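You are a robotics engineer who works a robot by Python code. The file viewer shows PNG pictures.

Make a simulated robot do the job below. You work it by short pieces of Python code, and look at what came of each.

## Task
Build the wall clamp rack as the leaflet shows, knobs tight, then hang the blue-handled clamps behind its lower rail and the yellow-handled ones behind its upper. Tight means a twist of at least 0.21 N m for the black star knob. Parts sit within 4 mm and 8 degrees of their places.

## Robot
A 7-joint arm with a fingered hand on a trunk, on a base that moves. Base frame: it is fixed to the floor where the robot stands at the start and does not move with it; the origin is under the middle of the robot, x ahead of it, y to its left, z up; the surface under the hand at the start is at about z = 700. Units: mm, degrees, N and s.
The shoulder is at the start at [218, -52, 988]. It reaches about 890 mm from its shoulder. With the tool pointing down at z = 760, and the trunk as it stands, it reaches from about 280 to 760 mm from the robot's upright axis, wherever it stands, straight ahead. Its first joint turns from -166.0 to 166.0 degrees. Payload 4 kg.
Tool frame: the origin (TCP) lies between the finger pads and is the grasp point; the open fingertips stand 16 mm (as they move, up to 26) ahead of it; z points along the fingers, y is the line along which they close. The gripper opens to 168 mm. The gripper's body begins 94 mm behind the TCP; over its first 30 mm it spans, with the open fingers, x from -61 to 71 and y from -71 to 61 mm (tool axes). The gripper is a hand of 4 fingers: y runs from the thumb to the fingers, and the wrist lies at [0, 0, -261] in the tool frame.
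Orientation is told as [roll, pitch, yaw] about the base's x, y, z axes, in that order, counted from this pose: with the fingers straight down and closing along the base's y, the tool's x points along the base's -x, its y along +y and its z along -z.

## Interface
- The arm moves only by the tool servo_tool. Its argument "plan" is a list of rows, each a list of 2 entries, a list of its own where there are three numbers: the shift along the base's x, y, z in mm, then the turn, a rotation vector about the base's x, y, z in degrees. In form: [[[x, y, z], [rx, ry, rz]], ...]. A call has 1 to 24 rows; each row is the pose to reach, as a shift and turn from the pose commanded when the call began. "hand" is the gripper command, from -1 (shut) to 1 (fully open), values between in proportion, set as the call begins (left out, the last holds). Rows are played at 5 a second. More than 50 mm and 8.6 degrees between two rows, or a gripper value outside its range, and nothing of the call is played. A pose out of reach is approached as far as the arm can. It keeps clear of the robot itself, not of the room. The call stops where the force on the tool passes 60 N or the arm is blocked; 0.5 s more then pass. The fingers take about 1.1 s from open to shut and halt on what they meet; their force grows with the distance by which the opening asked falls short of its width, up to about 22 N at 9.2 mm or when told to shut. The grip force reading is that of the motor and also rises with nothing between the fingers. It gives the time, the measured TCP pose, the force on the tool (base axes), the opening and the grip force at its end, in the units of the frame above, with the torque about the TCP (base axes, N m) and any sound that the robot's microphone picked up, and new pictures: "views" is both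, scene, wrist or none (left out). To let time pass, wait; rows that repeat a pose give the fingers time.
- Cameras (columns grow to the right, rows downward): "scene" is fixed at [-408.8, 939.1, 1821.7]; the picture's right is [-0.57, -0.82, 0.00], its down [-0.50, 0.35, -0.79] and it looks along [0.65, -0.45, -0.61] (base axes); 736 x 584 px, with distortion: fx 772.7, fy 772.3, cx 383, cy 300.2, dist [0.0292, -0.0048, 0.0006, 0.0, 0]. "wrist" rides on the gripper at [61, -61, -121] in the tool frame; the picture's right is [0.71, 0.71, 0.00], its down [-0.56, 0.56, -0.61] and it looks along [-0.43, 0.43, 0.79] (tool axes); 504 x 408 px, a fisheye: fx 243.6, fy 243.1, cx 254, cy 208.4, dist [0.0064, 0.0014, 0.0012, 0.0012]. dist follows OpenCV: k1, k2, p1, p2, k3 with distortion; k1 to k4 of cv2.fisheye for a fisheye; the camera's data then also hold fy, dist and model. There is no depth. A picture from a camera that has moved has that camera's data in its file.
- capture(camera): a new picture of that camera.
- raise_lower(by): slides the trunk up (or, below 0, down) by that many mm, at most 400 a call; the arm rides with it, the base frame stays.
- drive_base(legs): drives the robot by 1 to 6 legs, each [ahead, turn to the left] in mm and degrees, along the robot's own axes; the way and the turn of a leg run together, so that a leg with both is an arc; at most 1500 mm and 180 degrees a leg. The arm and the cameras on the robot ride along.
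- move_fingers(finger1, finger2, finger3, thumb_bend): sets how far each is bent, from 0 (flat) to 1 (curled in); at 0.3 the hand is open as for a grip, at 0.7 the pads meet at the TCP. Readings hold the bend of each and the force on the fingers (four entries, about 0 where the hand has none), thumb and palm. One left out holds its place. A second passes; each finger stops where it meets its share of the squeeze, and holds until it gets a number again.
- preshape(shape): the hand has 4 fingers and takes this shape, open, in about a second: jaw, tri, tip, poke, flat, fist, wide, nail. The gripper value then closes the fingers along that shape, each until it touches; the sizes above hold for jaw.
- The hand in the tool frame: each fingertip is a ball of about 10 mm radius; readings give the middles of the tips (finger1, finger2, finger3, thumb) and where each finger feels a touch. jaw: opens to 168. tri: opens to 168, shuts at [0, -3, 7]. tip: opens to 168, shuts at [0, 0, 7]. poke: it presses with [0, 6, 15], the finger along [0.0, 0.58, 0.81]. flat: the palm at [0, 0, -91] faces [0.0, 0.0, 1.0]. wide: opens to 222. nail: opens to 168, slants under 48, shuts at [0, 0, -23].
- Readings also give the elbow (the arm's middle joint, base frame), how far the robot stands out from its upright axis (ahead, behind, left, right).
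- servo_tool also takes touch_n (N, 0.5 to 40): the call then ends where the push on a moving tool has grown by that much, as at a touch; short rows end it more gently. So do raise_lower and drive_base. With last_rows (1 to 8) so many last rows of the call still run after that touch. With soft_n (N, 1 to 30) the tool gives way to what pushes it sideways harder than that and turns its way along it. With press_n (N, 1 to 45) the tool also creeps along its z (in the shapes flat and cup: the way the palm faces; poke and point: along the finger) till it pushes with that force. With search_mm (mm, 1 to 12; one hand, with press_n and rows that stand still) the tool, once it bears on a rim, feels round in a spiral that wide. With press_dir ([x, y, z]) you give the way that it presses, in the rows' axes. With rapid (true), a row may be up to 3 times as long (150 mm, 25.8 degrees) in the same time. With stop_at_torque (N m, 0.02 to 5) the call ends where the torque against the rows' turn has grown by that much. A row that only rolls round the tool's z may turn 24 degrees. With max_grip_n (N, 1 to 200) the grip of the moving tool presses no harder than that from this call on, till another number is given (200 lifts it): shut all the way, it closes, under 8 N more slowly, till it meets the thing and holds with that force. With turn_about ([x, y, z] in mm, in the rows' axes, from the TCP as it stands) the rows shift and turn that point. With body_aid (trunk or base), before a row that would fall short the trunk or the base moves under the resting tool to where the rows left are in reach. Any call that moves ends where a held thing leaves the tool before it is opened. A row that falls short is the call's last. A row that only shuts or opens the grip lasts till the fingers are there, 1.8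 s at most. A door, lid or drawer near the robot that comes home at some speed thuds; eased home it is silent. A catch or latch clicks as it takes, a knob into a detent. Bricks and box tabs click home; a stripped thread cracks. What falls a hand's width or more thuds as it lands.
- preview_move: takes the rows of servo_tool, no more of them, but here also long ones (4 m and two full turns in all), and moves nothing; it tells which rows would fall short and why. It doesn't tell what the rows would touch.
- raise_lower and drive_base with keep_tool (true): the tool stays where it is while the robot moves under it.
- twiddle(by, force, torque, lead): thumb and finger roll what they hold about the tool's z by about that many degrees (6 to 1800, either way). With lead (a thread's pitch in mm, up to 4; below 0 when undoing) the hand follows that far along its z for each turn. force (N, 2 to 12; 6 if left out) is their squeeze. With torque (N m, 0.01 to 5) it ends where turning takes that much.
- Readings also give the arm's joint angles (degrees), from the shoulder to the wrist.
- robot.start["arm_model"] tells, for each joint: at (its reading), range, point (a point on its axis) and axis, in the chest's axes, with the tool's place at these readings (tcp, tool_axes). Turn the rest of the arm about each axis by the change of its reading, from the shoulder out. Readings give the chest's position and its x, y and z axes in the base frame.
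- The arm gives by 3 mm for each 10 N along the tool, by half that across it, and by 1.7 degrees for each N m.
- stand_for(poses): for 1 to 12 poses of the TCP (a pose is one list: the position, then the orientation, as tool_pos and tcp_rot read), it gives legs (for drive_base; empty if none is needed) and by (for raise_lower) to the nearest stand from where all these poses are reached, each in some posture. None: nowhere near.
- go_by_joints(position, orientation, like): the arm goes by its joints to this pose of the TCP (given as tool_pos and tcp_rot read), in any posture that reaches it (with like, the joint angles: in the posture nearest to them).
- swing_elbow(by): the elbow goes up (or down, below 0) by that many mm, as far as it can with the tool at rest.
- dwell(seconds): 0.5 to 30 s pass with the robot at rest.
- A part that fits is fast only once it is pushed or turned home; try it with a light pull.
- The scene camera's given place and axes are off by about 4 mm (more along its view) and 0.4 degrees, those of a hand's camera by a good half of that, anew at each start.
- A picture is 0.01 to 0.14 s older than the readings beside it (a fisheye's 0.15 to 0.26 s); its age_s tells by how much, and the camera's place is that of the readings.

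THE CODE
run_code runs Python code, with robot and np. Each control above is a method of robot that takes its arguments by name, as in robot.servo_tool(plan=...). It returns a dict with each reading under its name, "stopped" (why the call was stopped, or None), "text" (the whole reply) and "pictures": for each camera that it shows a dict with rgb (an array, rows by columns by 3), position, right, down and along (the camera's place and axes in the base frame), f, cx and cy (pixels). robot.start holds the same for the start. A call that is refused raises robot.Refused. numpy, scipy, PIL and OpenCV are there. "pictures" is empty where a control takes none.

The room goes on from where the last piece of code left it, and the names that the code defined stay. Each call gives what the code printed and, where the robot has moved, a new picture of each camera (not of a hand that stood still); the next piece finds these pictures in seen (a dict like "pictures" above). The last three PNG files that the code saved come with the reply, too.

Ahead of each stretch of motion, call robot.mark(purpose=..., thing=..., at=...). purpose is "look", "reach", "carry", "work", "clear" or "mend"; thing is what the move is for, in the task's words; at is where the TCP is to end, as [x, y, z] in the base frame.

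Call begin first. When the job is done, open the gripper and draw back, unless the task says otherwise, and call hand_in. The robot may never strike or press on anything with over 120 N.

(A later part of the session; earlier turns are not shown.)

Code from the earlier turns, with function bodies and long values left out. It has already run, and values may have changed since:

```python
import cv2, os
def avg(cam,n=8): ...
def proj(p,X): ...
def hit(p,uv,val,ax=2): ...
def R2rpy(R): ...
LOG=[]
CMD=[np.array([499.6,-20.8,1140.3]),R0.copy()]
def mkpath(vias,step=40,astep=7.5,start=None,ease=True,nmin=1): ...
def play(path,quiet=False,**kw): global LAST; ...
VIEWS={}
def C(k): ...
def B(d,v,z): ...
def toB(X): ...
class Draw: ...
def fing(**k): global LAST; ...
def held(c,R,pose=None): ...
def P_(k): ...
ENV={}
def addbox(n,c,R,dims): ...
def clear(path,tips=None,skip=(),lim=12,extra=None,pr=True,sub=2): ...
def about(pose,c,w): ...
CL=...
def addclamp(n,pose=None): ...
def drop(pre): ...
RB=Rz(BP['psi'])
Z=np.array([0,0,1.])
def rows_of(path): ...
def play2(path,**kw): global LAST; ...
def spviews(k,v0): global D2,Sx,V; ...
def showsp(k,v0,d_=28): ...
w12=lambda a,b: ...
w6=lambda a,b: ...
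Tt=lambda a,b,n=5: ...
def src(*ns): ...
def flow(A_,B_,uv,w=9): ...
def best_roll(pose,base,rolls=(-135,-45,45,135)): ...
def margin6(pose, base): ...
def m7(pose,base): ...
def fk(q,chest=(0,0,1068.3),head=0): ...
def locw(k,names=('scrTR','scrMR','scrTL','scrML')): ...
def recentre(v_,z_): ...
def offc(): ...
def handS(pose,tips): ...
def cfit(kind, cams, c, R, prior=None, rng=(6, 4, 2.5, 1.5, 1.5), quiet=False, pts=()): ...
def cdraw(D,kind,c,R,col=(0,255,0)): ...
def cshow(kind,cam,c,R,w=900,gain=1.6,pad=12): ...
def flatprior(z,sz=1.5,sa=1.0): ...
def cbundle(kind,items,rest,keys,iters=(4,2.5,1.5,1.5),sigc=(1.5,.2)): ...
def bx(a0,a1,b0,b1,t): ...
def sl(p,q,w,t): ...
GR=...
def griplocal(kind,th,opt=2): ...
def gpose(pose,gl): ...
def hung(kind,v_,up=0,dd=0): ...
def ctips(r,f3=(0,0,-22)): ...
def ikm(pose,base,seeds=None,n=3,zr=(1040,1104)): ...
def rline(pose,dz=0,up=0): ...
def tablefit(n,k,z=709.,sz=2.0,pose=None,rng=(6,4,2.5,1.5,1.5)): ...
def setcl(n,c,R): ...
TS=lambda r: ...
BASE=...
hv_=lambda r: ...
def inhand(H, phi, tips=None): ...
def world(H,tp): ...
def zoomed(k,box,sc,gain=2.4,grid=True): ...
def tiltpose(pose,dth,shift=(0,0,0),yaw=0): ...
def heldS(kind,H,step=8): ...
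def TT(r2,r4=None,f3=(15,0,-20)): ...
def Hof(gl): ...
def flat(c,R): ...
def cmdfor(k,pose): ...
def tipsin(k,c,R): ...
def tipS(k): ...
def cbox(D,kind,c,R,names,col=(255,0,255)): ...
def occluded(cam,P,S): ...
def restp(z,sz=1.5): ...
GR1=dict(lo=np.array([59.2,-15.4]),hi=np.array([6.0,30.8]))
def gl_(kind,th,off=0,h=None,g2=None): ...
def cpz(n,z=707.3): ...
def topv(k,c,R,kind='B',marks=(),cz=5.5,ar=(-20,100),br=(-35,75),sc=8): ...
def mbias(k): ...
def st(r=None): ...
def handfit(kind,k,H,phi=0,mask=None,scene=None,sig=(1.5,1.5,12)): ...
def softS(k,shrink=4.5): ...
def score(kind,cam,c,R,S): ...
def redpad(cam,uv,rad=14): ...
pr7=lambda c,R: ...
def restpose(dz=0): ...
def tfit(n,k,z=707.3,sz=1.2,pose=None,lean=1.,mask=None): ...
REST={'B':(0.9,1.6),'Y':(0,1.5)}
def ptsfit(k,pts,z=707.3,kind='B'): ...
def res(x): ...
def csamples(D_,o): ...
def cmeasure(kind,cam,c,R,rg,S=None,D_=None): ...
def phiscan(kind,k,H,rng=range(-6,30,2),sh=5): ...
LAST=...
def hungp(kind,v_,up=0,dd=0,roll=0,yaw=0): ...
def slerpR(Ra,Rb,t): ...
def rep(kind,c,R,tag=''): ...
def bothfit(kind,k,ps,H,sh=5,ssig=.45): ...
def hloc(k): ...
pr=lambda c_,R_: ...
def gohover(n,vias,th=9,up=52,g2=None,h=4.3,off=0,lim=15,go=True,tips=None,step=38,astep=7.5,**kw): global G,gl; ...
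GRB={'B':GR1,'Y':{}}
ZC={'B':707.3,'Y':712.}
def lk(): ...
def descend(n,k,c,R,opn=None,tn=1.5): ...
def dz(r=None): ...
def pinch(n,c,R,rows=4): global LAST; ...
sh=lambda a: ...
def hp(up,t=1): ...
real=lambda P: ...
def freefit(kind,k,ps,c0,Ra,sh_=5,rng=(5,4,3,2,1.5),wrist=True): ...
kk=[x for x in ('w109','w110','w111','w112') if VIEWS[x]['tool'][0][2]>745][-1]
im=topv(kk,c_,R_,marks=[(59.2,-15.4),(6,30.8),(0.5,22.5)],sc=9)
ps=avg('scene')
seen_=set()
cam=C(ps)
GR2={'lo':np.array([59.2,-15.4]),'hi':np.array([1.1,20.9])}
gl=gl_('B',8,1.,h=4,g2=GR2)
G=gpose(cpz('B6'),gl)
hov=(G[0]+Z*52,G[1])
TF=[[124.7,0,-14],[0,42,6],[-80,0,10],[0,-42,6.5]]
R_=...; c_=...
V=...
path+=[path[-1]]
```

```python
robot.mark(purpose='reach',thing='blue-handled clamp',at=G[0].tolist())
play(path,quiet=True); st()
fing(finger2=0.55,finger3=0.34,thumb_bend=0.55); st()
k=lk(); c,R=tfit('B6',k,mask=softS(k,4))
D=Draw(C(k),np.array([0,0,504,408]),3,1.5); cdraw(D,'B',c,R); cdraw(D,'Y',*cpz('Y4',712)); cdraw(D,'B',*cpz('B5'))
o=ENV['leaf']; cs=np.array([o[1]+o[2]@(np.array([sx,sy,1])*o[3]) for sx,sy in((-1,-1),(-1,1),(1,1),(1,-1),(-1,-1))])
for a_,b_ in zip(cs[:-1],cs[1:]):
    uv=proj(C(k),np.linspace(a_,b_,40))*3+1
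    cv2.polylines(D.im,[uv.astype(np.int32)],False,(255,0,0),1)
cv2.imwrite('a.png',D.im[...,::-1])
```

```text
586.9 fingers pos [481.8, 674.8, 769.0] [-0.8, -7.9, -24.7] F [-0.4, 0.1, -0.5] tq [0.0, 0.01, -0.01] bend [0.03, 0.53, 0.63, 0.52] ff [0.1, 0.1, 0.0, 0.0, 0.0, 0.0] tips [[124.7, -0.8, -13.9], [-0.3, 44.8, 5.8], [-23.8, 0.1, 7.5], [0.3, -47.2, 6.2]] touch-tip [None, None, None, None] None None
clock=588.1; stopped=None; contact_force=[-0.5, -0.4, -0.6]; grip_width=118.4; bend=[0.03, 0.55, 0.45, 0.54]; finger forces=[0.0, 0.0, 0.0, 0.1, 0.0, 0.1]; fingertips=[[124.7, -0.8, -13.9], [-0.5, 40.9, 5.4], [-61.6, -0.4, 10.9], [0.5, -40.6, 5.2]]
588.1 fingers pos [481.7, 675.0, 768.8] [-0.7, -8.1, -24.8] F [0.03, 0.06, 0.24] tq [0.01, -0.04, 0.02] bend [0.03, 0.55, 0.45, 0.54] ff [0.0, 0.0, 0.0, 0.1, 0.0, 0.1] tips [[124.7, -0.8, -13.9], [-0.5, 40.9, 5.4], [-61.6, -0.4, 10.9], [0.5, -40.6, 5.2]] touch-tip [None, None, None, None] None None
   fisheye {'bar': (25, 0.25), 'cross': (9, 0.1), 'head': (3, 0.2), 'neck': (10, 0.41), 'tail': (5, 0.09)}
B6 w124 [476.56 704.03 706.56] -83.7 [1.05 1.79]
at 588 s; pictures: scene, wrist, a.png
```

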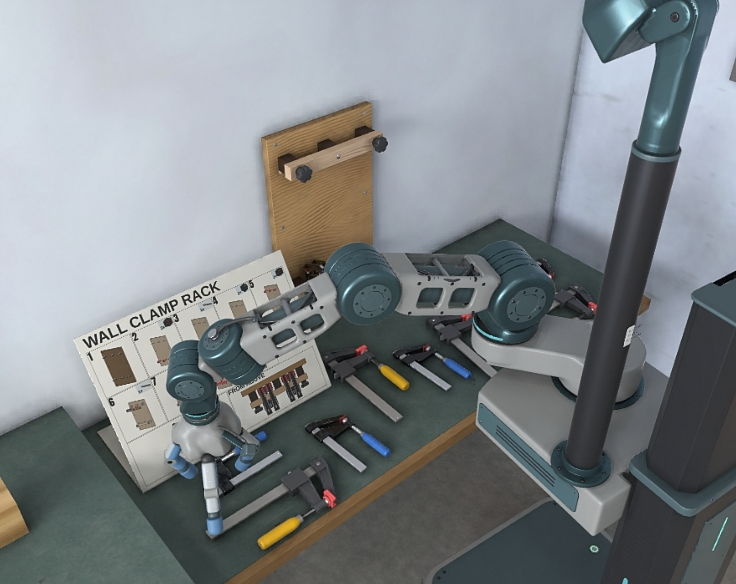

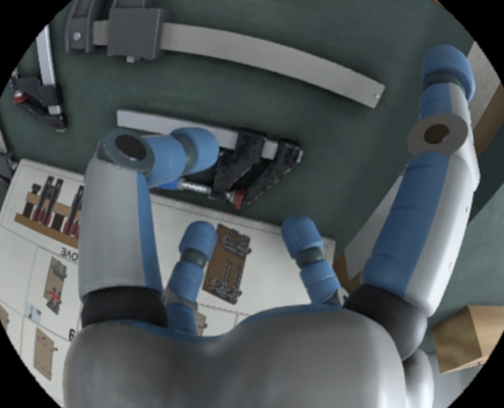

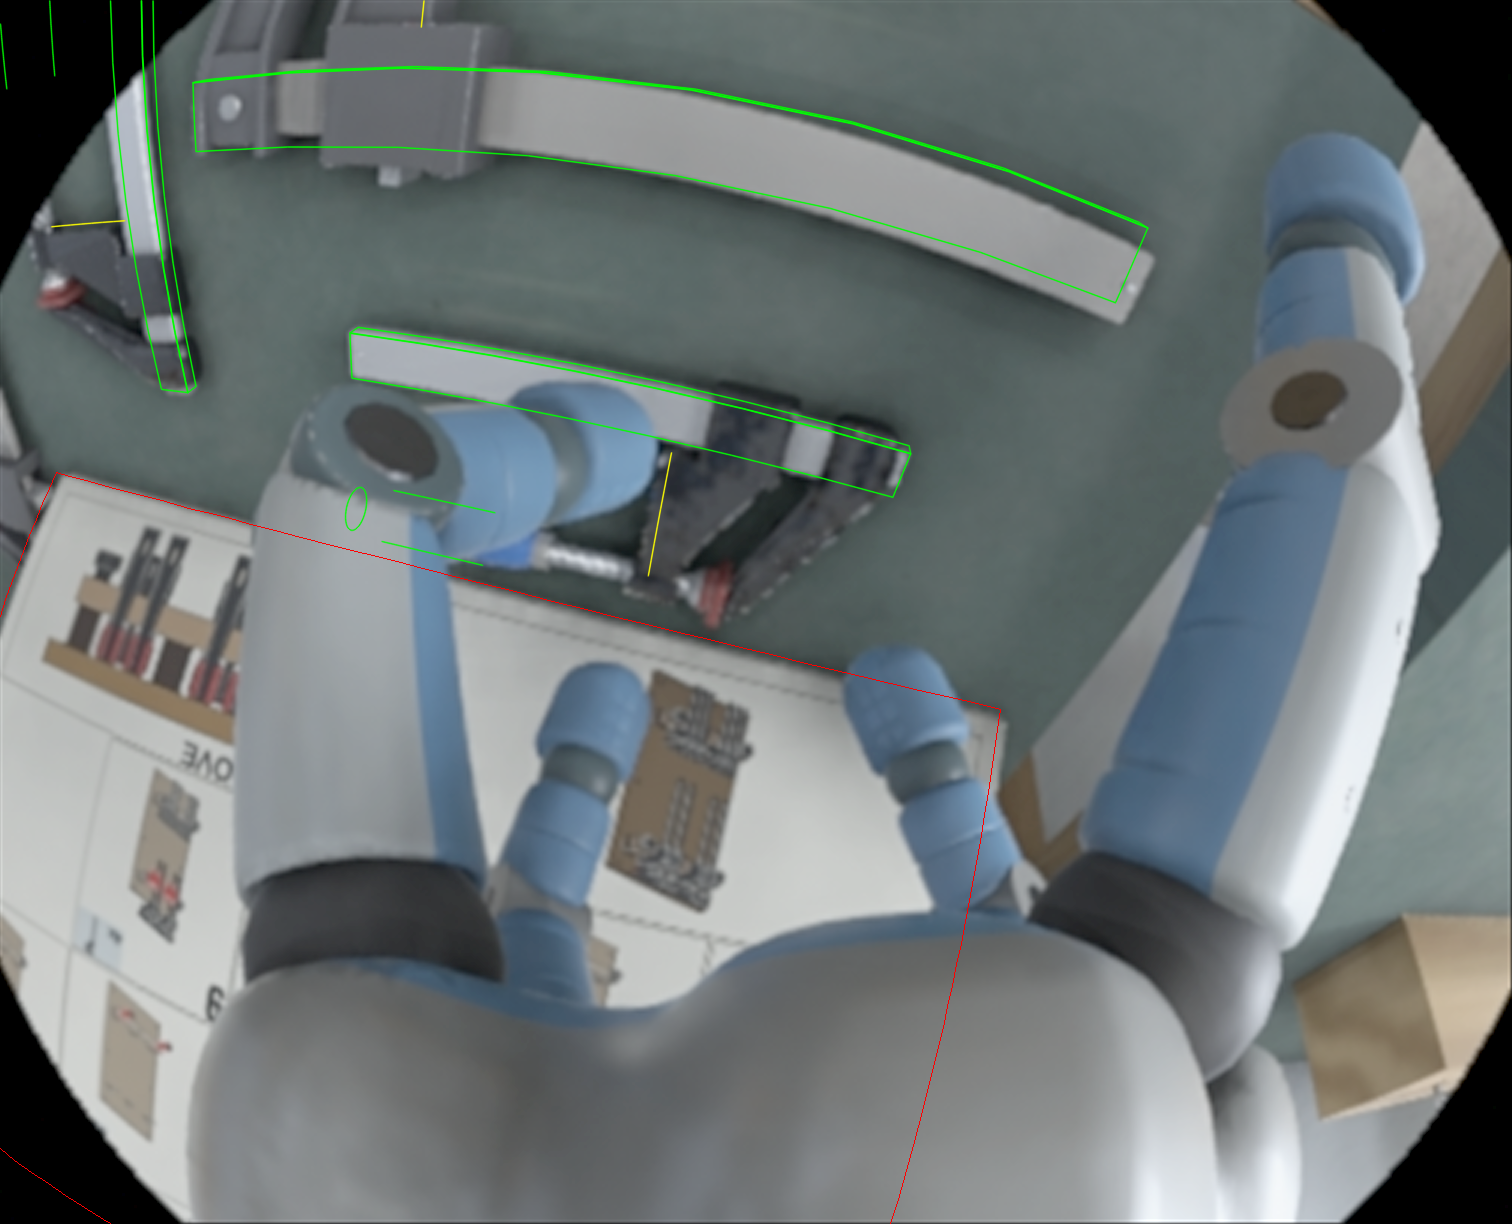

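```python
setcl('B6',c,R); c6,R6=c,R
print(REST)
try:
    c5,R5=tfit('B5',k,mask=softS(k,4)); setcl('B5',c5,R5)
except Exception as e: print(e)
cam=C(k)
tail=np.array([hit(cam,np.array(p)/3-.33,714) for p in ((1154,258),(1122,323))]); mid=np.array([hit(cam,np.array(p)/3-.33,714.5) for p in ((490,70),(480,143))]); pin=hit(cam,np.array((230,105))/3-.33,721)
print(tail,np.linalg.norm(tail[0]-tail[1]),mid,np.linalg.norm(mid[0]-mid[1]),pin)
d_=tail.mean(0)-mid.mean(0); hd=np.degrees(np.arctan2(d_[1],d_[0])); h_=tail.mean(0)-243*d_/np.linalg.norm(d_); print(hd,h_)
CL['Y4']=[h_[0],h_[1],hd]; drop('Y4'); addclamp('Y4')
TF=[[124.7,0,-14],[0,41,5.5],[-83.5,0,8.5],[0,-41,5.5]]
for g2,nm in((GR2,'148'),({'lo':GR1['lo'],'hi':np.array([3.8,26.5])},'143'),(GR1,'139')):
  for th in (8,9.5):
    G_=gpose(flat(c6,R6),gl_('B',th,1.,h=4.3,g2=g2)); print(nm,th,{a:b[:2] for a,b in clear([G_],TF,lim=9,pr=False,skip=('table',)).items()},'f1 z',(G_[0]+G_[1]@TF[0])[2].round(1))
```

```text
{'B': (0.9, 1.6), 'Y': (0, 1.5)}
   fisheye {'bar': (10, 0.04), 'cross': (8, 0.08), 'neck': (5, 0.01)}
B5 w124 [531.01 463.34 705.85] -170.0 [0.9 1.4]
[[392.5  729.89 714.  ]
 [410.57 731.64 714.  ]] 18.156746890900777 [[407.61 574.96 714.5 ]
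 [425.38 576.61 714.5 ]] 17.84960296460872 [424.04 504.08 721.  ]
95.51350565624824 [424.88 488.89 714.78]
148 8 {'leaf': (2.3, 'f3t'), 'B6bar': (1.5, 'f4t'), 'B6fj': (6.9, 'f2t'), 'B6fj2': (5.2, 'f2t'), 'B6col': (4.4, 'f4t'), 'B6boss': (4.2, 'f3t'), 'B6screw': (6.2, 'f3t'), 'Y4bar': (8.6, 'f1d')} f1 z 714.3
148 9.5 {'leaf': (3.6, 'f3t'), 'B6bar': (1.5, 'f4t'), 'B6fj': (6.9, 'f2t'), 'B6fj2': (5.2, 'f2t'), 'B6col': (4.4, 'f4t'), 'B6boss': (4.9, 'f3t'), 'B6screw': (7.3, 'f3t'), 'Y4bar': (7.4, 'f1d')} f1 z 711.0
143 8 {'leaf': (3.5, 'f3t'), 'B6bar': (1.6, 'f4t'), 'B6fj2': (5.0, 'f2t'), 'B6col': (3.8, 'f4t'), 'B6screw': (5.1, 'f3t'), 'Y4bar': (2.9, 'f1d')} f1 z 714.3
143 9.5 {'leaf': (4.7, 'f3t'), 'B6bar': (1.6, 'f4t'), 'B6fj2': (5.0, 'f2t'), 'B6col': (3.8, 'f4t'), 'B6screw': (6.4, 'f3t'), 'Y4bar': (2.1, 'f1d')} f1 z 711.0
139 8 {'leaf': (4.6, 'f3t'), 'B6bar': (1.5, 'f4t'), 'B6fj2': (4.5, 'f2t'), 'B6col': (3.3, 'f4t'), 'B6screw': (4.1, 'f3t'), 'B6handle': (5.4, 'f3t'), 'Y4bar': (3.6, 'f1d')} f1 z 714.3
139 9.5 {'leaf': (5.9, 'f3t'), 'B6bar': (1.6, 'f4t'), 'B6fj2': (4.6, 'f2t'), 'B6col': (3.3, 'f4t'), 'B6screw': (5.4, 'f3t'), 'B6handle': (6.5, 'f3t'), 'Y4bar': (2.8, 'f1d')} f1 z 711.0
at 588 s; pictures: none, as the robot has not moved
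```

```python
def descend2(n,k,c,R,tn=2.,hand=None,zlast=(4.5,3,1.5,.5,-.5,-1.5,-2.5,-3.5,-4.5),show_=True):
    G=gpose(flat(c,R),gl); Gc=cmdfor(k,G); Gc[0][2]=G[0][2]+ZC[n[0]]-c[2]; top=CMD[0][2]-Gc[0][2]
    zs=list(np.linspace(top,7,max(2,int(top/9)+1))[1:])+list(zlast)
    path=[(CMD[0]+(Gc[0]-CMD[0])*[1,1,0]*min(1,(i+1)/2)+Z*(z_-top),slerpR(CMD[1],Gc[1],min(1,(i+1)/2))) for i,z_ in enumerate(zs)]
    kw={} if hand is None else {'hand':hand}
    play2(path,touch_n=tn,**kw); st(); return gaps(n,c,R,show_)
def gaps(n,c,R,show_=True):
    k2=lk(); c,R=tfit(n,k2,z=ZC[n[0]]-.5,pose=(c,R),mask=softS(k2,5)); t=tipsin(k2,c,R); g={**GR[n[0]],**GRB[n[0]]}
    e=(g['hi']-g['lo'])/np.linalg.norm(g['hi']-g['lo']); nn=np.array([e[1],-e[0]])
    print('thumb gap,n,c',round((g['lo']-t[3,:2])@e,1),round((t[3,:2]-g['lo'])@nn,1),t[3,2],' f2 gap,n,c',round((t[1,:2]-g['hi'])@e,1),round((t[1,:2]-g['hi'])@nn,1),t[1,2])
    if show_: cv2.imwrite('a.png',cshow(n[0],C(k2),c,R,1200,1.9).im[...,::-1])
    return k2,c,R
gl=gl_('B',8.7,0.,h=4,g2=GR2)
k,c,R=descend2('B6',k,c6,R6,tn=1.5)
```

```text
591.6 stopped in row 11: the force on the tool changed by as much as was asked; the commanded pose now lies on the row's line, as far along as the tool got F [-1.51 -1.74  2.5 ] tq 0.016 tcp [285.79 475.69 718.9 ] fk [286.92 476.45 718.89] [  0.   81.3 -32.1] [-42.5, -33.8, 73.6, 50.5, 15.7, 56.6, -1.3] [0.0, 2.4, 0.1, 0.0, 0.3, 0.0] None
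591.6 fingers pos [482.0, 675.7, 718.9] [0.0, -8.7, -25.6] F [-1.3, -1.9, 2.5] tq [0.09, -0.02, 0.03] bend [0.03, 0.55, 0.34, 0.56] ff [0.0, 2.4, 0.1, 0.0, 0.3, 0.0] tips [[124.7, -0.8, -13.9], [-0.8, 39.8, 6.5], [-85.5, 0.1, 7.5], [0.0, -41.5, 7.4]] touch-tip [None, [6.8, 4.1, 11.5], None, None] stopped in row 11: the force on the tool changed by as much as was asked; the commanded pose now lies on the row's line, as far along as the tool got None
   fisheye {'bar': (7, 0.1), 'cross': (9, 0.11), 'head': (3, 0.24), 'neck': (9, 0.37), 'tail': (5, 0.1)}
B6 w125 [476.9  703.76 707.26] -84.1 [1.18 1.57]
thumb gap,n,c 5.9 0.4 3.3  f2 gap,n,c 6.8 0.3 4.6
at 592 s; pictures: scene, wrist, a.png
```

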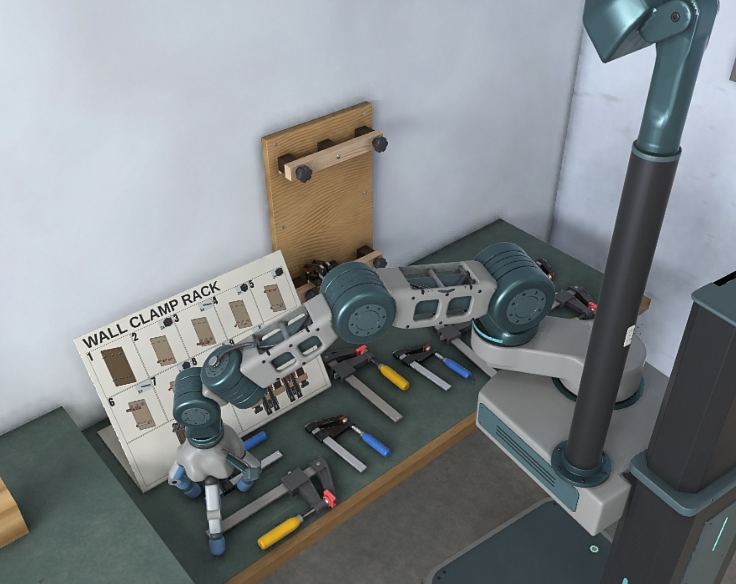

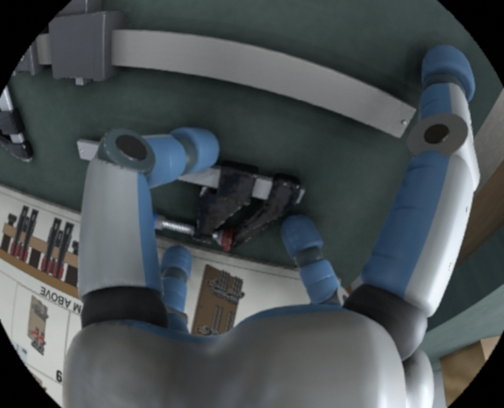

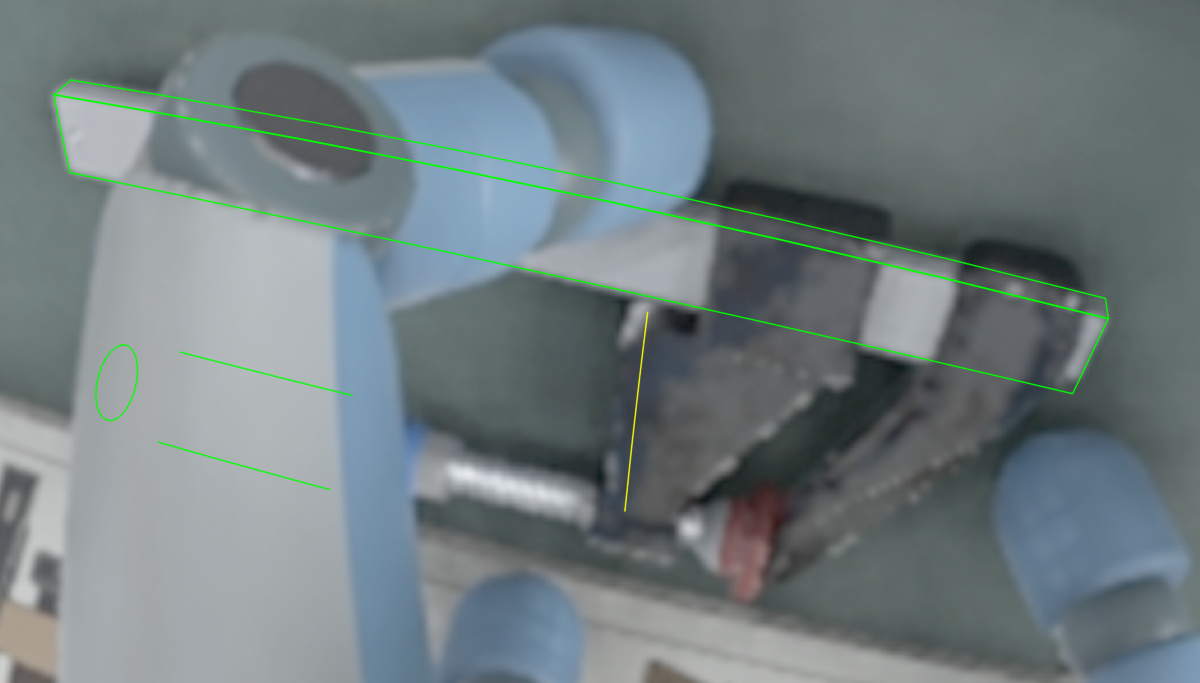

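```python
c6,R6=c,R; setcl('B6',c,R)
mid6=c6+R6@np.array([30.15,2.75,0])
for dx,dy,tu in((-20,25,-8),(-20,35,-10),(-25,38,-8),(-27,45,-6),(-15,30,-14),(-18,38,-14)):
    T_=about(flat(c6,R6),mid6,Z*tu); T_=(T_[0]+[dx,dy,0],T_[1]); G2=gpose(T_,gl_('B',5,0.,h=4,g2=GR2))
    print(dx,dy,tu,{a:b[:2] for a,b in clear([G2],TS(42),lim=22,pr=False,skip=('table','B6'),extra=heldS('B',held(*T_,G2))).items()},{a:b[:2] for a,b in clear([G2],[[100,0,3],[0,35,6],[-100,0,3],[0,-35,6]],lim=15,pr=False,skip=('table','B6')).items()},ikm(G2,BASE,seeds=[LAST['joint angles']])[0])
```

```text
-20 25 -8 {'leaf': (8.7, 'f3t'), 'cab': (20.3, 'f1t'), 'Y4bar': (7.4, 'f4d'), 'Y4col': (12.2, 'held'), 'Y4pin': (15.9, 'held')} {'leaf': (14.4, 'f3t'), 'Y4bar': (11.2, 'f4d')} 48
-20 35 -10 {'leaf': (10.2, 'f3t'), 'cab': (7.1, 'f1t'), 'Y4bar': (7.2, 'f4d'), 'Y4col': (10.9, 'held')} {'Y4bar': (11.0, 'f4d')} 44
-25 38 -8 {'leaf': (11.8, 'f3t'), 'cab': (6.8, 'f1t'), 'Y4bar': (3.7, 'f4d'), 'Y4col': (12.1, 'held')} {'Y4bar': (7.9, 'f4d')} 44
-27 45 -6 {'leaf': (10.5, 'f3t'), 'cab': (3.0, 'f1t'), 'Y4bar': (3.6, 'f4d'), 'Y4col': (18.8, 'held')} {'Y4bar': (7.6, 'f4d')} 40
-15 30 -14 {'leaf': (11.6, 'f3t'), 'cab': (6.4, 'f1t'), 'Y4bar': (9.2, 'f4d'), 'Y4col': (5.9, 'held'), 'Y4pin': (20.4, 'held')} {'Y4bar': (13.2, 'f4d')} 45
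-18 38 -14 {'leaf': (13.4, 'f3t'), 'cab': (-1.9, 'f1t'), 'Y4bar': (7.2, 'f4d'), 'Y4col': (10.8, 'held')} {'Y4bar': (11.2, 'f4d')} 41
at 592 s; pictures: none, as the robot has not moved
```

```python
robot.mark(purpose='work',thing='blue-handled clamp',at=(CMD[0]+[-21,26,0]).tolist())
fing(finger2=0.61,finger3=0.35,thumb_bend=0.61); st()
P0_=(CMD[0].copy(),CMD[1].copy()); m_=P0_[0]+P0_[1][:,2]*6.5
def dragp(t,dth=0,up=0):
    P=about(P0_,m_,P0_[1][:,1]*dth); P=about(P,m_,Z*-8*t); return (P[0]+np.array([-21,26,0])*t+Z*up,P[1])
assert min(LAST['finger forces'][1],LAST['finger forces'][4])>2.5
print(R2rpy(dragp(1,3.5)[1]))
r=play2([dragp(.08,0,.8),dragp(.3,0,1),dragp(.55,0,1),dragp(.8,0,1),dragp(1,0,.8),dragp(1,0,.6)]); st()
T_=about((c6,R6),mid6,Z*-8); k,c,R=gaps('B6',T_[0]+[-21,26,0],T_[1])
```

```text
clock=592.5; stopped=None; contact_force=[-1.1, -0.1, 5.9]; grip_width=115.9; bend=[0.03, 0.55, 0.35, 0.61]; finger forces=[0.0, 6.5, 0.0, 0.1, 3.2, 0.0]; fingertips=[[124.7, -0.8, -13.9], [-0.5, 38.9, 8.9], [-83.0, 1.0, 7.1], [0.4, -31.3, 8.2]]
592.5 fingers pos [482.2, 675.2, 720.9] [0.4, -8.7, -25.6] F [-0.37, 0.11, 4.12] tq [0.19, -0.04, 0.03] bend [0.03, 0.55, 0.35, 0.61] ff [0.0, 6.5, 0.0, 0.1, 3.2, 0.0] tips [[124.7, -0.8, -13.9], [-0.5, 38.9, 8.9], [-83.0, 1.0, 7.1], [0.4, -31.3, 8.2]] touch-tip [None, [5.0, -0.1, 8.2], None, [-1.5, 7.2, 0.8]] None None
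[  0.   -5.2 -33.6]
594.4 None F [ 1.25 -3.16  5.7 ] tq -0.1 tcp [304.09 504.05 720.  ] fk [303.97 502.7  719.45] [ -0.   81.3 -40.1] [-50.7, -26.2, 78.4, 40.8, 17.9, 62.5, 4.9] [0.0, 8.2, 0.0, 0.1, 3.0, 0.0] None
594.4 fingers pos [460.6, 701.8, 720.0] [0.3, -8.6, -33.9] F [1.6, -3.0, 5.7] tq [0.14, -0.16, -0.07] bend [0.03, 0.55, 0.35, 0.61] ff [0.0, 8.2, 0.0, 0.1, 3.0, 0.0] tips [[124.7, -0.8, -13.9], [-0.5, 38.9, 8.9], [-83.0, 1.0, 7.1], [0.4, -31.3, 8.2]] touch-tip [None, [3.5, -0.9, 6.9], None, [-0.6, 8.1, -1.0]] None None
   fisheye {'bar': (13, 0.05), 'cross': (9, 0.1), 'head': (3, 0.39), 'hend': (3, 0.09), 'neck': (8, 0.32), 'tail': (5, 0.2)}
B6 w126 [464.98 732.28 706.26] -94.3 [1.19 1.41]
thumb gap,n,c -0.0 -0.5 3.9  f2 gap,n,c 1.7 -2.6 4.0
at 594 s; pictures: scene, wrist, a.png
```

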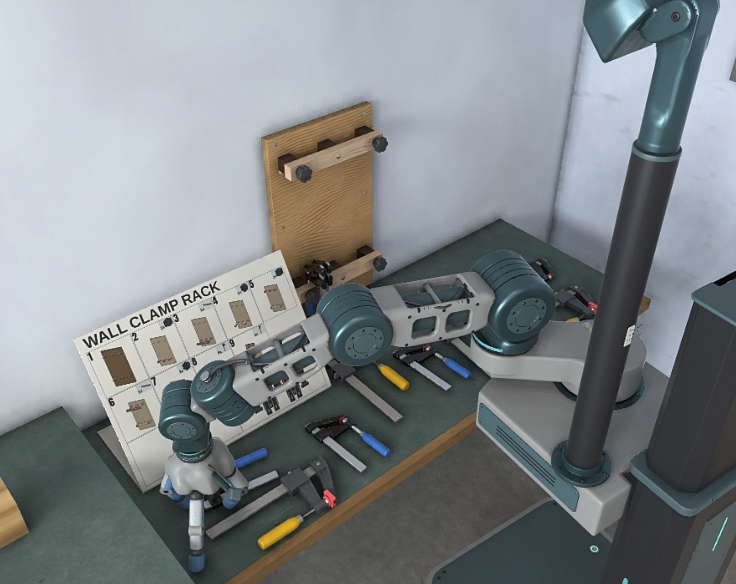

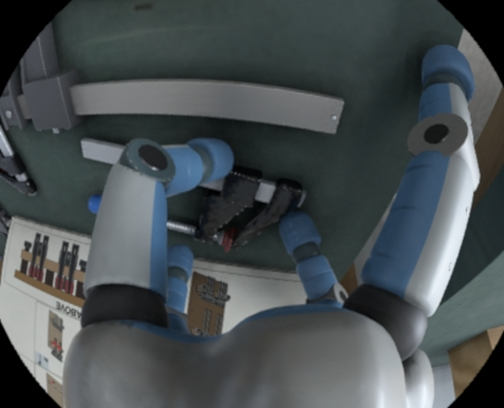

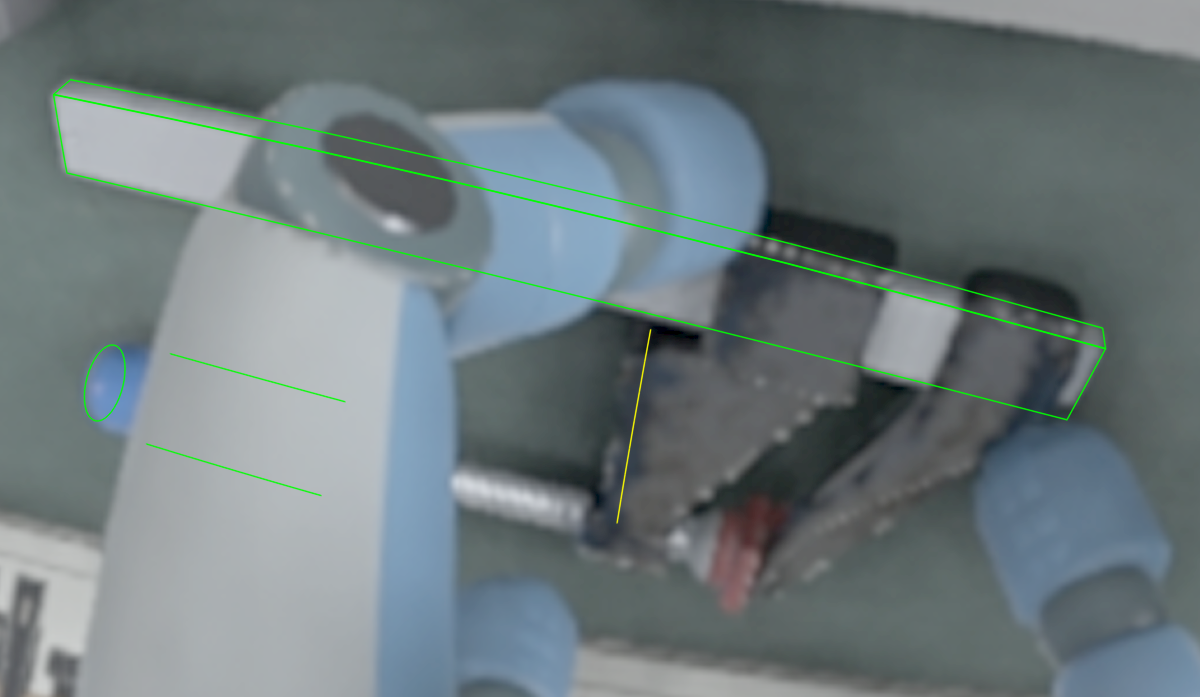

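```python
setcl('B6',c,R)
gl=gl_('B',4.5,0.3,h=4,g2=GR2); G=gpose(flat(c,R),gl); G=about(G,G[0],G[1][:,0]*0.3)
print(R2rpy(G[1]),{a:b[:2] for a,b in clear([G],TS(42),lim=15,pr=False,skip=('table',)).items()},'tip heights',[(G[0]+G[1]@np.array(t))[2].round(1) for t in TS(42)])
Gc=cmdfor(k,G); print(Gc[0],CMD[0],P_(k)[0],LAST['tool_pos'])
```

```text
[ -0.3   -4.5  -36.27] {'leaf': (7.3, 'f3t'), 'cab': (14.0, 'f1t'), 'Y4bar': (9.0, 'f4d'), 'B6bar': (2.2, 'f4t'), 'B6fj': (7.2, 'f2t'), 'B6fj2': (5.4, 'f2t'), 'B6col': (6.1, 'f4t')} tip heights [np.float64(720.5), np.float64(710.0), np.float64(739.9), np.float64(710.5)]
[464.24 703.52 716.34] [460.46 702.19 718.37] [461.43 701.25 719.27] [460.6, 701.8, 720.0]
at 594 s; pictures: none, as the robot has not moved
```

```python
G=gpose(flat(c,R),gl); G=about(G,G[0],G[1][:,0]*-0.55); Gc=cmdfor(k,G); xy=G[0]+(np.array(LAST['tool_pos'])-P_(k)[0])
print(R2rpy(Gc[1]),xy,Gc[0])
robot.mark(purpose='reach',thing='blue-handled clamp',at=G[0].tolist())
pz=lambda z,t=1:(np.r_[(CMD[0]+(Gc[0]-CMD[0])*t)[:2],z],slerpR(CMD[1],Gc[1],t))
play([pz(721.5,.1),pz(722.5,.5),pz(722.5),pz(722.5),pz(722)],quiet=True,hand=hv_(42)); st()
r=play2([pz(z) for z in (720.5,719.5,718.5,717.5,716.5,715.5)],touch_n=2); st()
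k,c,R=gaps('B6',c,R)
```

```text
[  0.34  -4.57 -36.09] [464.38 703.13 717.97] [464.24 703.52 716.34]
595.9 tip pos [465.0, 703.7, 722.6] [0.3, -4.8, -36.1] F [0.4, -0.3, 0.1] tq [0.01, -0.01, 0.0] bend [0.04, 0.54, 0.06, 0.55] ff [0.0, 0.1, 0.0, 0.0, 0.0, 0.0] tips [[124.4, -0.2, -12.8], [-0.3, 41.9, 7.6], [-123.3, -0.4, -12.1], [0.0, -42.2, 6.2]] touch-tip [None, None, None, None] None None
597.6 stopped in row 6: the force on the tool changed by as much as was asked; the commanded pose now lies on the row's line, as far along as the tool got F [-0.48 -0.65  0.3 ] tq -0.0 tcp [300.33 505.24 718.8 ] fk [300.66 504.22 717.84] [  2.4  85.3 -40.2] [-47.9, -26.5, 77.9, 41.4, 9.5, 61.9, 12.0] [0.1, 0.1, 0.0, 0.0, 0.8, 0.1] None
597.6 tip pos [464.2, 703.4, 718.8] [0.2, -4.7, -36.1] F [-0.4, -0.7, 0.3] tq [0.02, 0.02, 0.0] bend [0.04, 0.55, 0.05, 0.55] ff [0.1, 0.1, 0.0, 0.0, 0.8, 0.1] tips [[124.4, -0.2, -12.8], [-0.3, 41.9, 7.6], [-123.7, 0.6, -12.9], [0.2, -41.1, 7.2]] touch-tip [None, None, None, [5.3, -1.6, 11.3]] stopped in row 6: the force on the tool changed by as much as was asked; the commanded pose now lies on the row's line, as far along as the tool got None
   fisheye {'bar': (9, 0.06), 'cross': (9, 0.12), 'head': (3, 0.29), 'neck': (10, 0.2), 'tail': (5, 0.12)}
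B6 w127 [465.43 733.84 707.22] -94.6 [1.14 1.62]
thumb gap,n,c 7.8 0.3 3.1  f2 gap,n,c 6.7 0.1 3.2
at 598 s; pictures: scene, wrist, a.png
```

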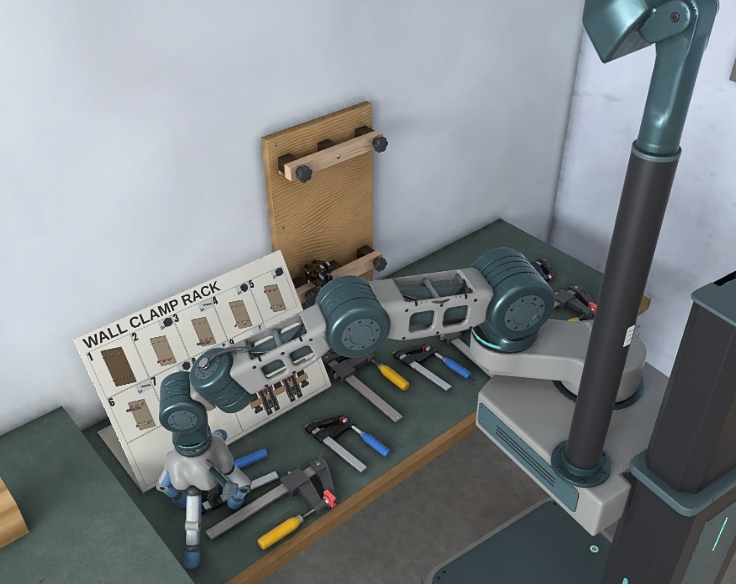

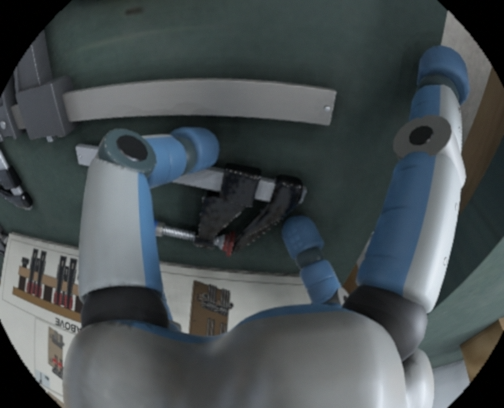

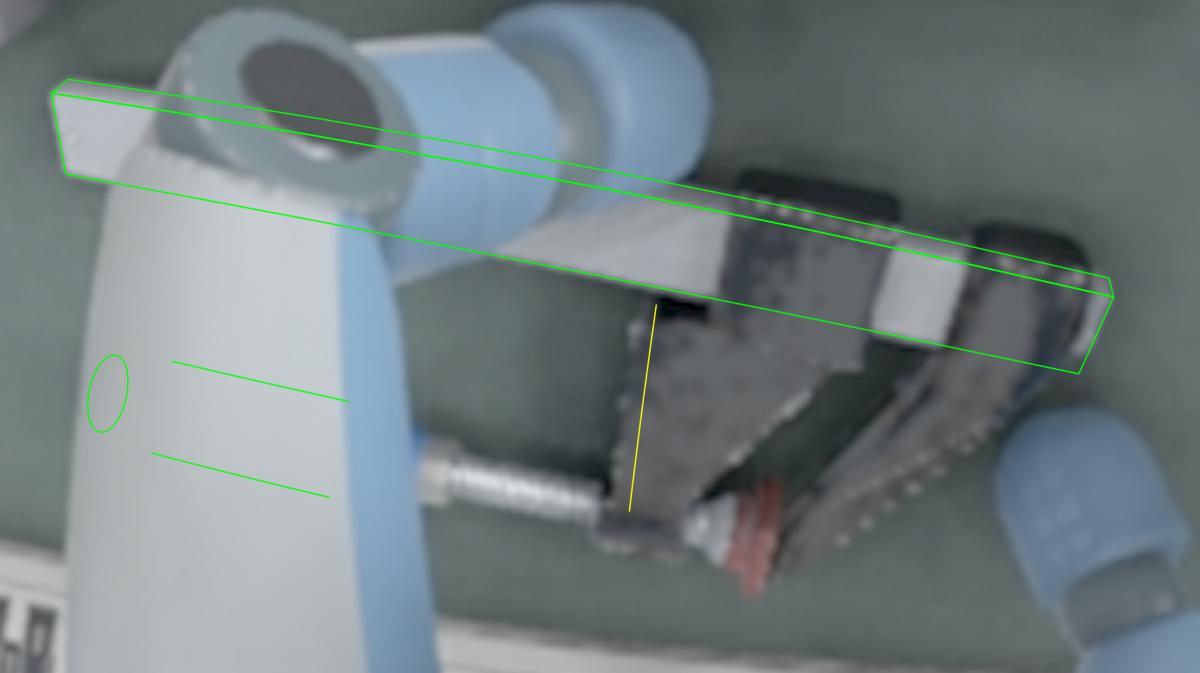

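```python
robot.mark(purpose='work',thing='blue-handled clamp',at=CMD[0].tolist())
k,c,R,H0=pinch('B6',c,R)
cv2.imwrite('a.png',cshow('B',C(k),c,R,1200,1.9).im[...,::-1])
```

```text
599.3 tip pos [464.8, 703.0, 717.7] [0.3, -4.7, -36.0] F [-0.14, 0.3, 0.11] tq [0.04, 0.02, 0.02] bend [0.18, 0.58, 0.19, 0.58] ff [0.6, 18.9, 0.0, 0.0, 19.1, 0.1] tips [[108.8, 0.2, -0.3], [0.4, 35.0, 6.1], [-108.8, -0.3, -0.1], [0.0, -32.8, 5.5]] touch-tip [[0.3, -1.0, 8.7], [-2.0, -6.4, -0.8], None, [0.3, 6.2, 0.0]] None None
   fisheye {'bar': (11, 0.14), 'cross': (9, 0.13), 'head': (3, 0.23), 'hend': (3, 0.1), 'neck': (8, 0.33), 'tail': (5, 0.29)}
B6 w128 [465.17 732.76 707.47] -94.6 [1.15 1.37]
tips [[-0.2, 20.8, 3.9], [57.8, -14.2, 3.9]] apart 67.8
at 599 s; pictures: scene, wrist, a.png
```

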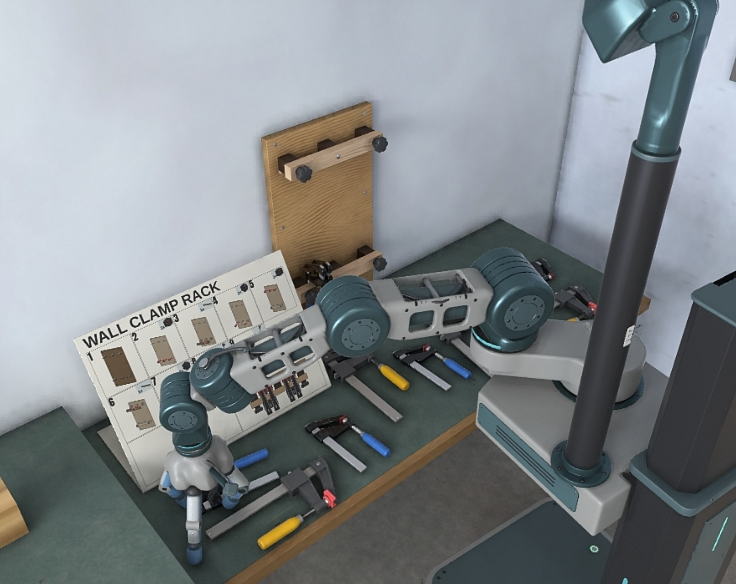

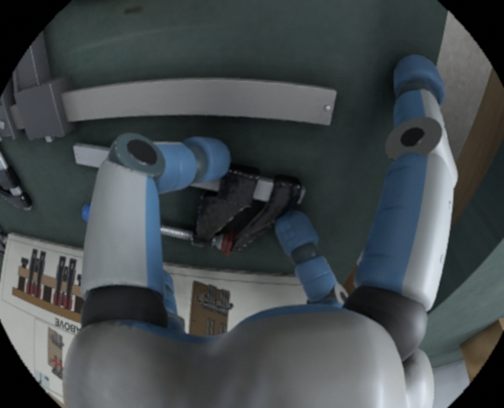

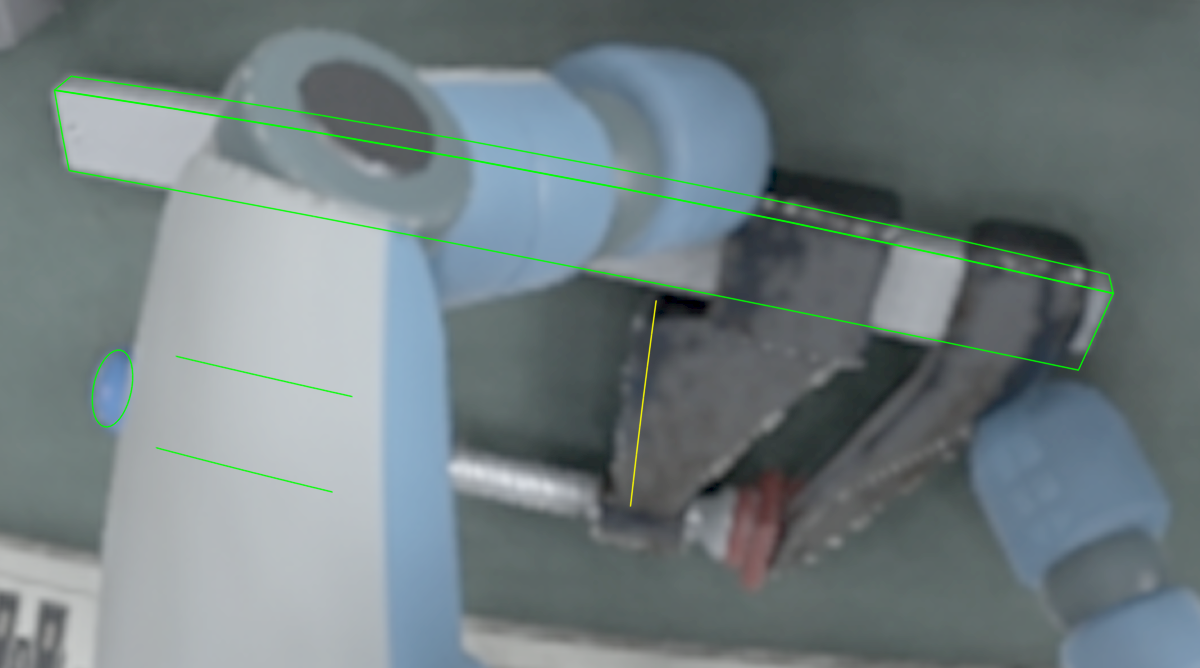

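```python
drop('B6')
robot.mark(purpose='carry',thing='blue-handled clamp',at=(CMD[0]+Z*45).tolist())
p_=CMD[0].copy(); Q_=CMD[1].copy()
play([(p_+Z*z,Q_) for z in (4,11,20,29,37,43,45)],quiet=True); st()
k=lk(); ph=phiscan('B',k,H0,range(-4,20,1)); H1=handfit('B',k,H0,ph,softS(k,4))
cv2.imwrite('a.png',cshow('B',C(k),*world(H1,P_(k)),1200,1.7).im[...,::-1])
```

```text
601.0 tip pos [463.8, 703.2, 762.1] [0.1, -4.5, -36.1] F [-0.3, -0.3, -1.3] tq [0.06, 0.06, -0.01] bend [0.18, 0.58, 0.27, 0.58] ff [0.0, 18.5, 0.0, 0.1, 19.2, 0.0] tips [[108.2, -0.3, 0.3], [0.4, 35.0, 6.1], [-98.1, -0.2, 5.3], [0.0, -32.8, 5.5]] touch-tip [None, [-1.0, -7.4, 0.5], None, [1.3, 5.9, -0.5]] None None
[(-4, 12), (-3, 13), (-2, 13), (-1, 13), (0, 13), (1, 12), (2, 12), (3, 12), (4, 14), (5, 15), (6, 18), (7, 18), (8, 19), (9, 22), (10, 32), (11, 34), (12, 28), (13, 24), (14, 21), (15, 21), (16, 18), (17, 17), (18, 19), (19, 17)]
   fisheye {'bar': (8, 0.17), 'cross': (8, 0.15), 'head': (3, 0.12), 'neck': (6, 0.22), 'tail': (5, 0.16)}
w129 theta 10.9 clamp incline [-4.1 -4.9] tips [[-0.1, 20.9, 3.1], [58.3, -13.5, 4.7]]
at 601 s; pictures: scene, wrist, a.png
```

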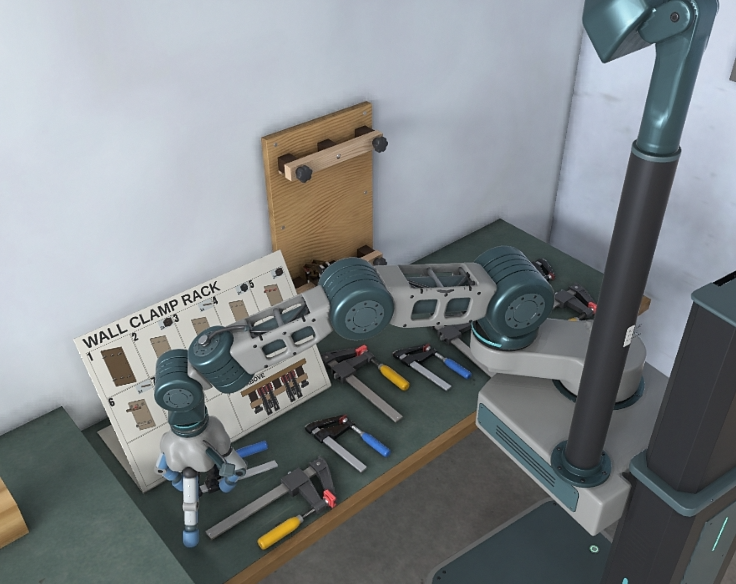

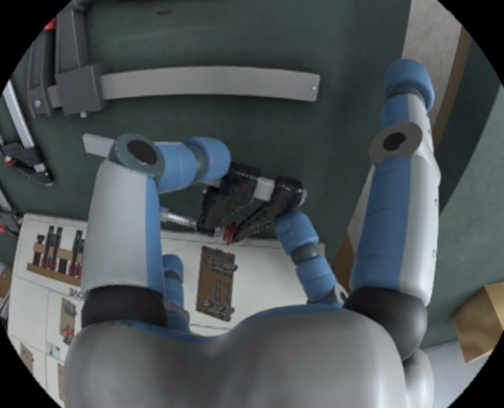

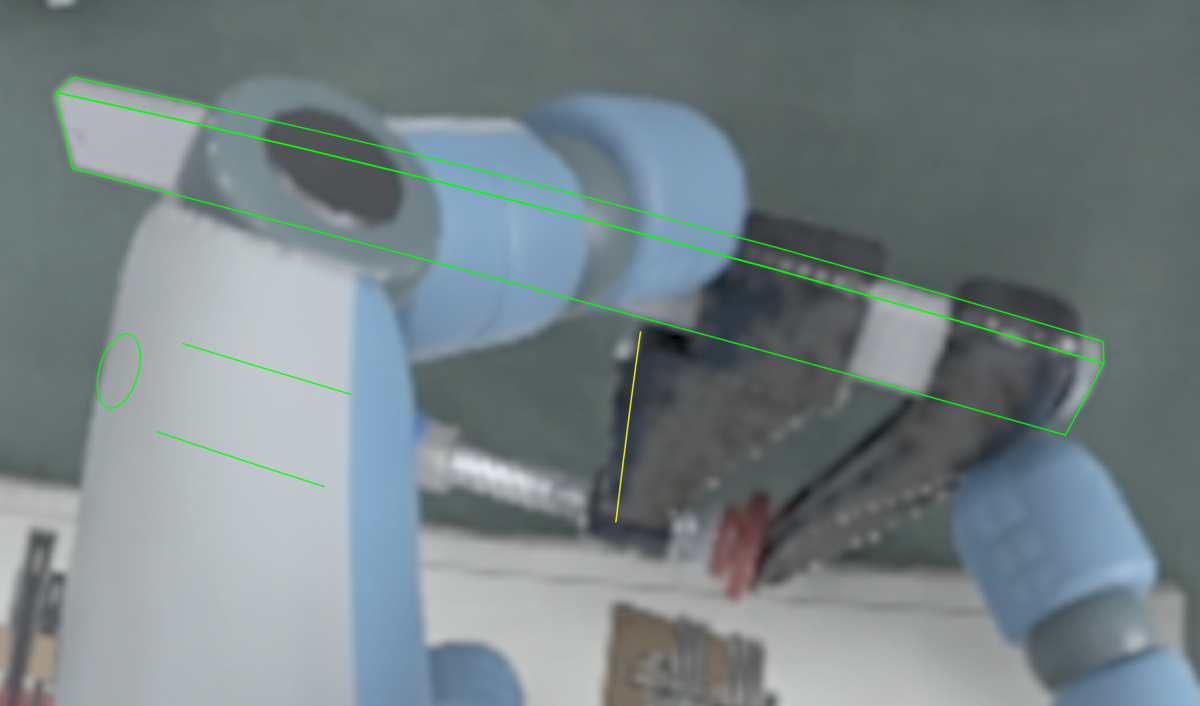

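```python
robot.mark(purpose='work',thing='blue-handled clamp',at=CMD[0].tolist())
fing(finger1=0.06,finger3=0.63); st()
fing(finger3=0.63); st()
k=lk(); ph=phiscan('B',k,H1,range(-2,24,1)); H2=handfit('B',k,H1,ph,softS(k,4)); print(tipsin(k,*world(H2,P_(k))))
cv2.imwrite('a.png',cshow('B',C(k),*world(H2,P_(k)),1200,1.7).im[...,::-1])
```

```text
clock=602.1; stopped=None; contact_force=[0.0, -0.1, -1.0]; grip_width=109.1; bend=[0.1, 0.58, 0.42, 0.58]; finger forces=[0.1, 18.3, 0.1, 0.0, 19.0, 0.1]; fingertips=[[118.8, -0.1, -8.0], [0.0, 33.7, 6.4], [-67.3, 0.2, 13.2], [1.0, -33.7, 6.2]]
602.1 fingers pos [463.7, 703.2, 761.9] [0.1, -4.5, -36.1] F [0.11, 0.31, -1.86] tq [0.03, 0.01, -0.03] bend [0.1, 0.58, 0.42, 0.58] ff [0.1, 18.3, 0.1, 0.0, 19.0, 0.1] tips [[118.8, -0.1, -8.0], [0.0, 33.7, 6.4], [-67.3, 0.2, 13.2], [1.0, -33.7, 6.2]] touch-tip [None, [-1.2, -5.6, -0.7], None, [-0.1, 6.4, -0.2]] None None
clock=603.0; stopped=None; contact_force=[0.2, 0.6, -3.1]; grip_width=113.1; bend=[0.06, 0.58, 0.55, 0.58]; finger forces=[0.1, 18.3, 1.1, 0.0, 21.6, 0.0]; fingertips=[[122.7, -0.6, -13.2], [0.0, 33.7, 6.4], [-39.2, -0.1, 11.9], [1.0, -33.7, 6.2]]
603.0 fingers pos [463.7, 703.2, 761.9] [0.1, -4.5, -36.1] F [0.18, 0.14, -2.03] tq [0.03, 0.05, 0.01] bend [0.06, 0.58, 0.55, 0.58] ff [0.1, 18.3, 1.1, 0.0, 21.6, 0.0] tips [[122.7, -0.6, -13.2], [0.0, 33.7, 6.4], [-39.2, -0.1, 11.9], [1.0, -33.7, 6.2]] touch-tip [None, [-0.1, -5.4, -0.6], [0.4, -3.1, 10.3], [-1.9, 5.5, 1.1]] None None
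[(-2, 18), (-1, 18), (0, 19), (1, 17), (2, 17), (3, 21), (4, 26), (5, 34), (6, 36), (7, 29), (8, 25), (9, 19), (10, 21), (11, 19), (12, 21), (13, 20), (14, 17), (15, 17), (16, 17), (17, 16), (18, 16), (19, 14), (20, 15), (21, 16), (22, 15), (23, 14)]
   fisheye {'bar': (10, 0.18), 'cross': (8, 0.45), 'head': (3, 0.0), 'neck': (7, 0.19), 'tail': (5, 0.23)}
w130 theta 13.9 clamp incline [-6.4 -6.7] tips [[1.2, 20.1, 3.0], [58.9, -14.7, 5.3]]
[[ -31.3 -104.4   -5.8]
 [   1.2   20.1    3. ]
 [  50.1   37.1    8.2]
 [  58.9  -14.7    5.3]]
at 603 s; pictures: scene, wrist, a.png
```

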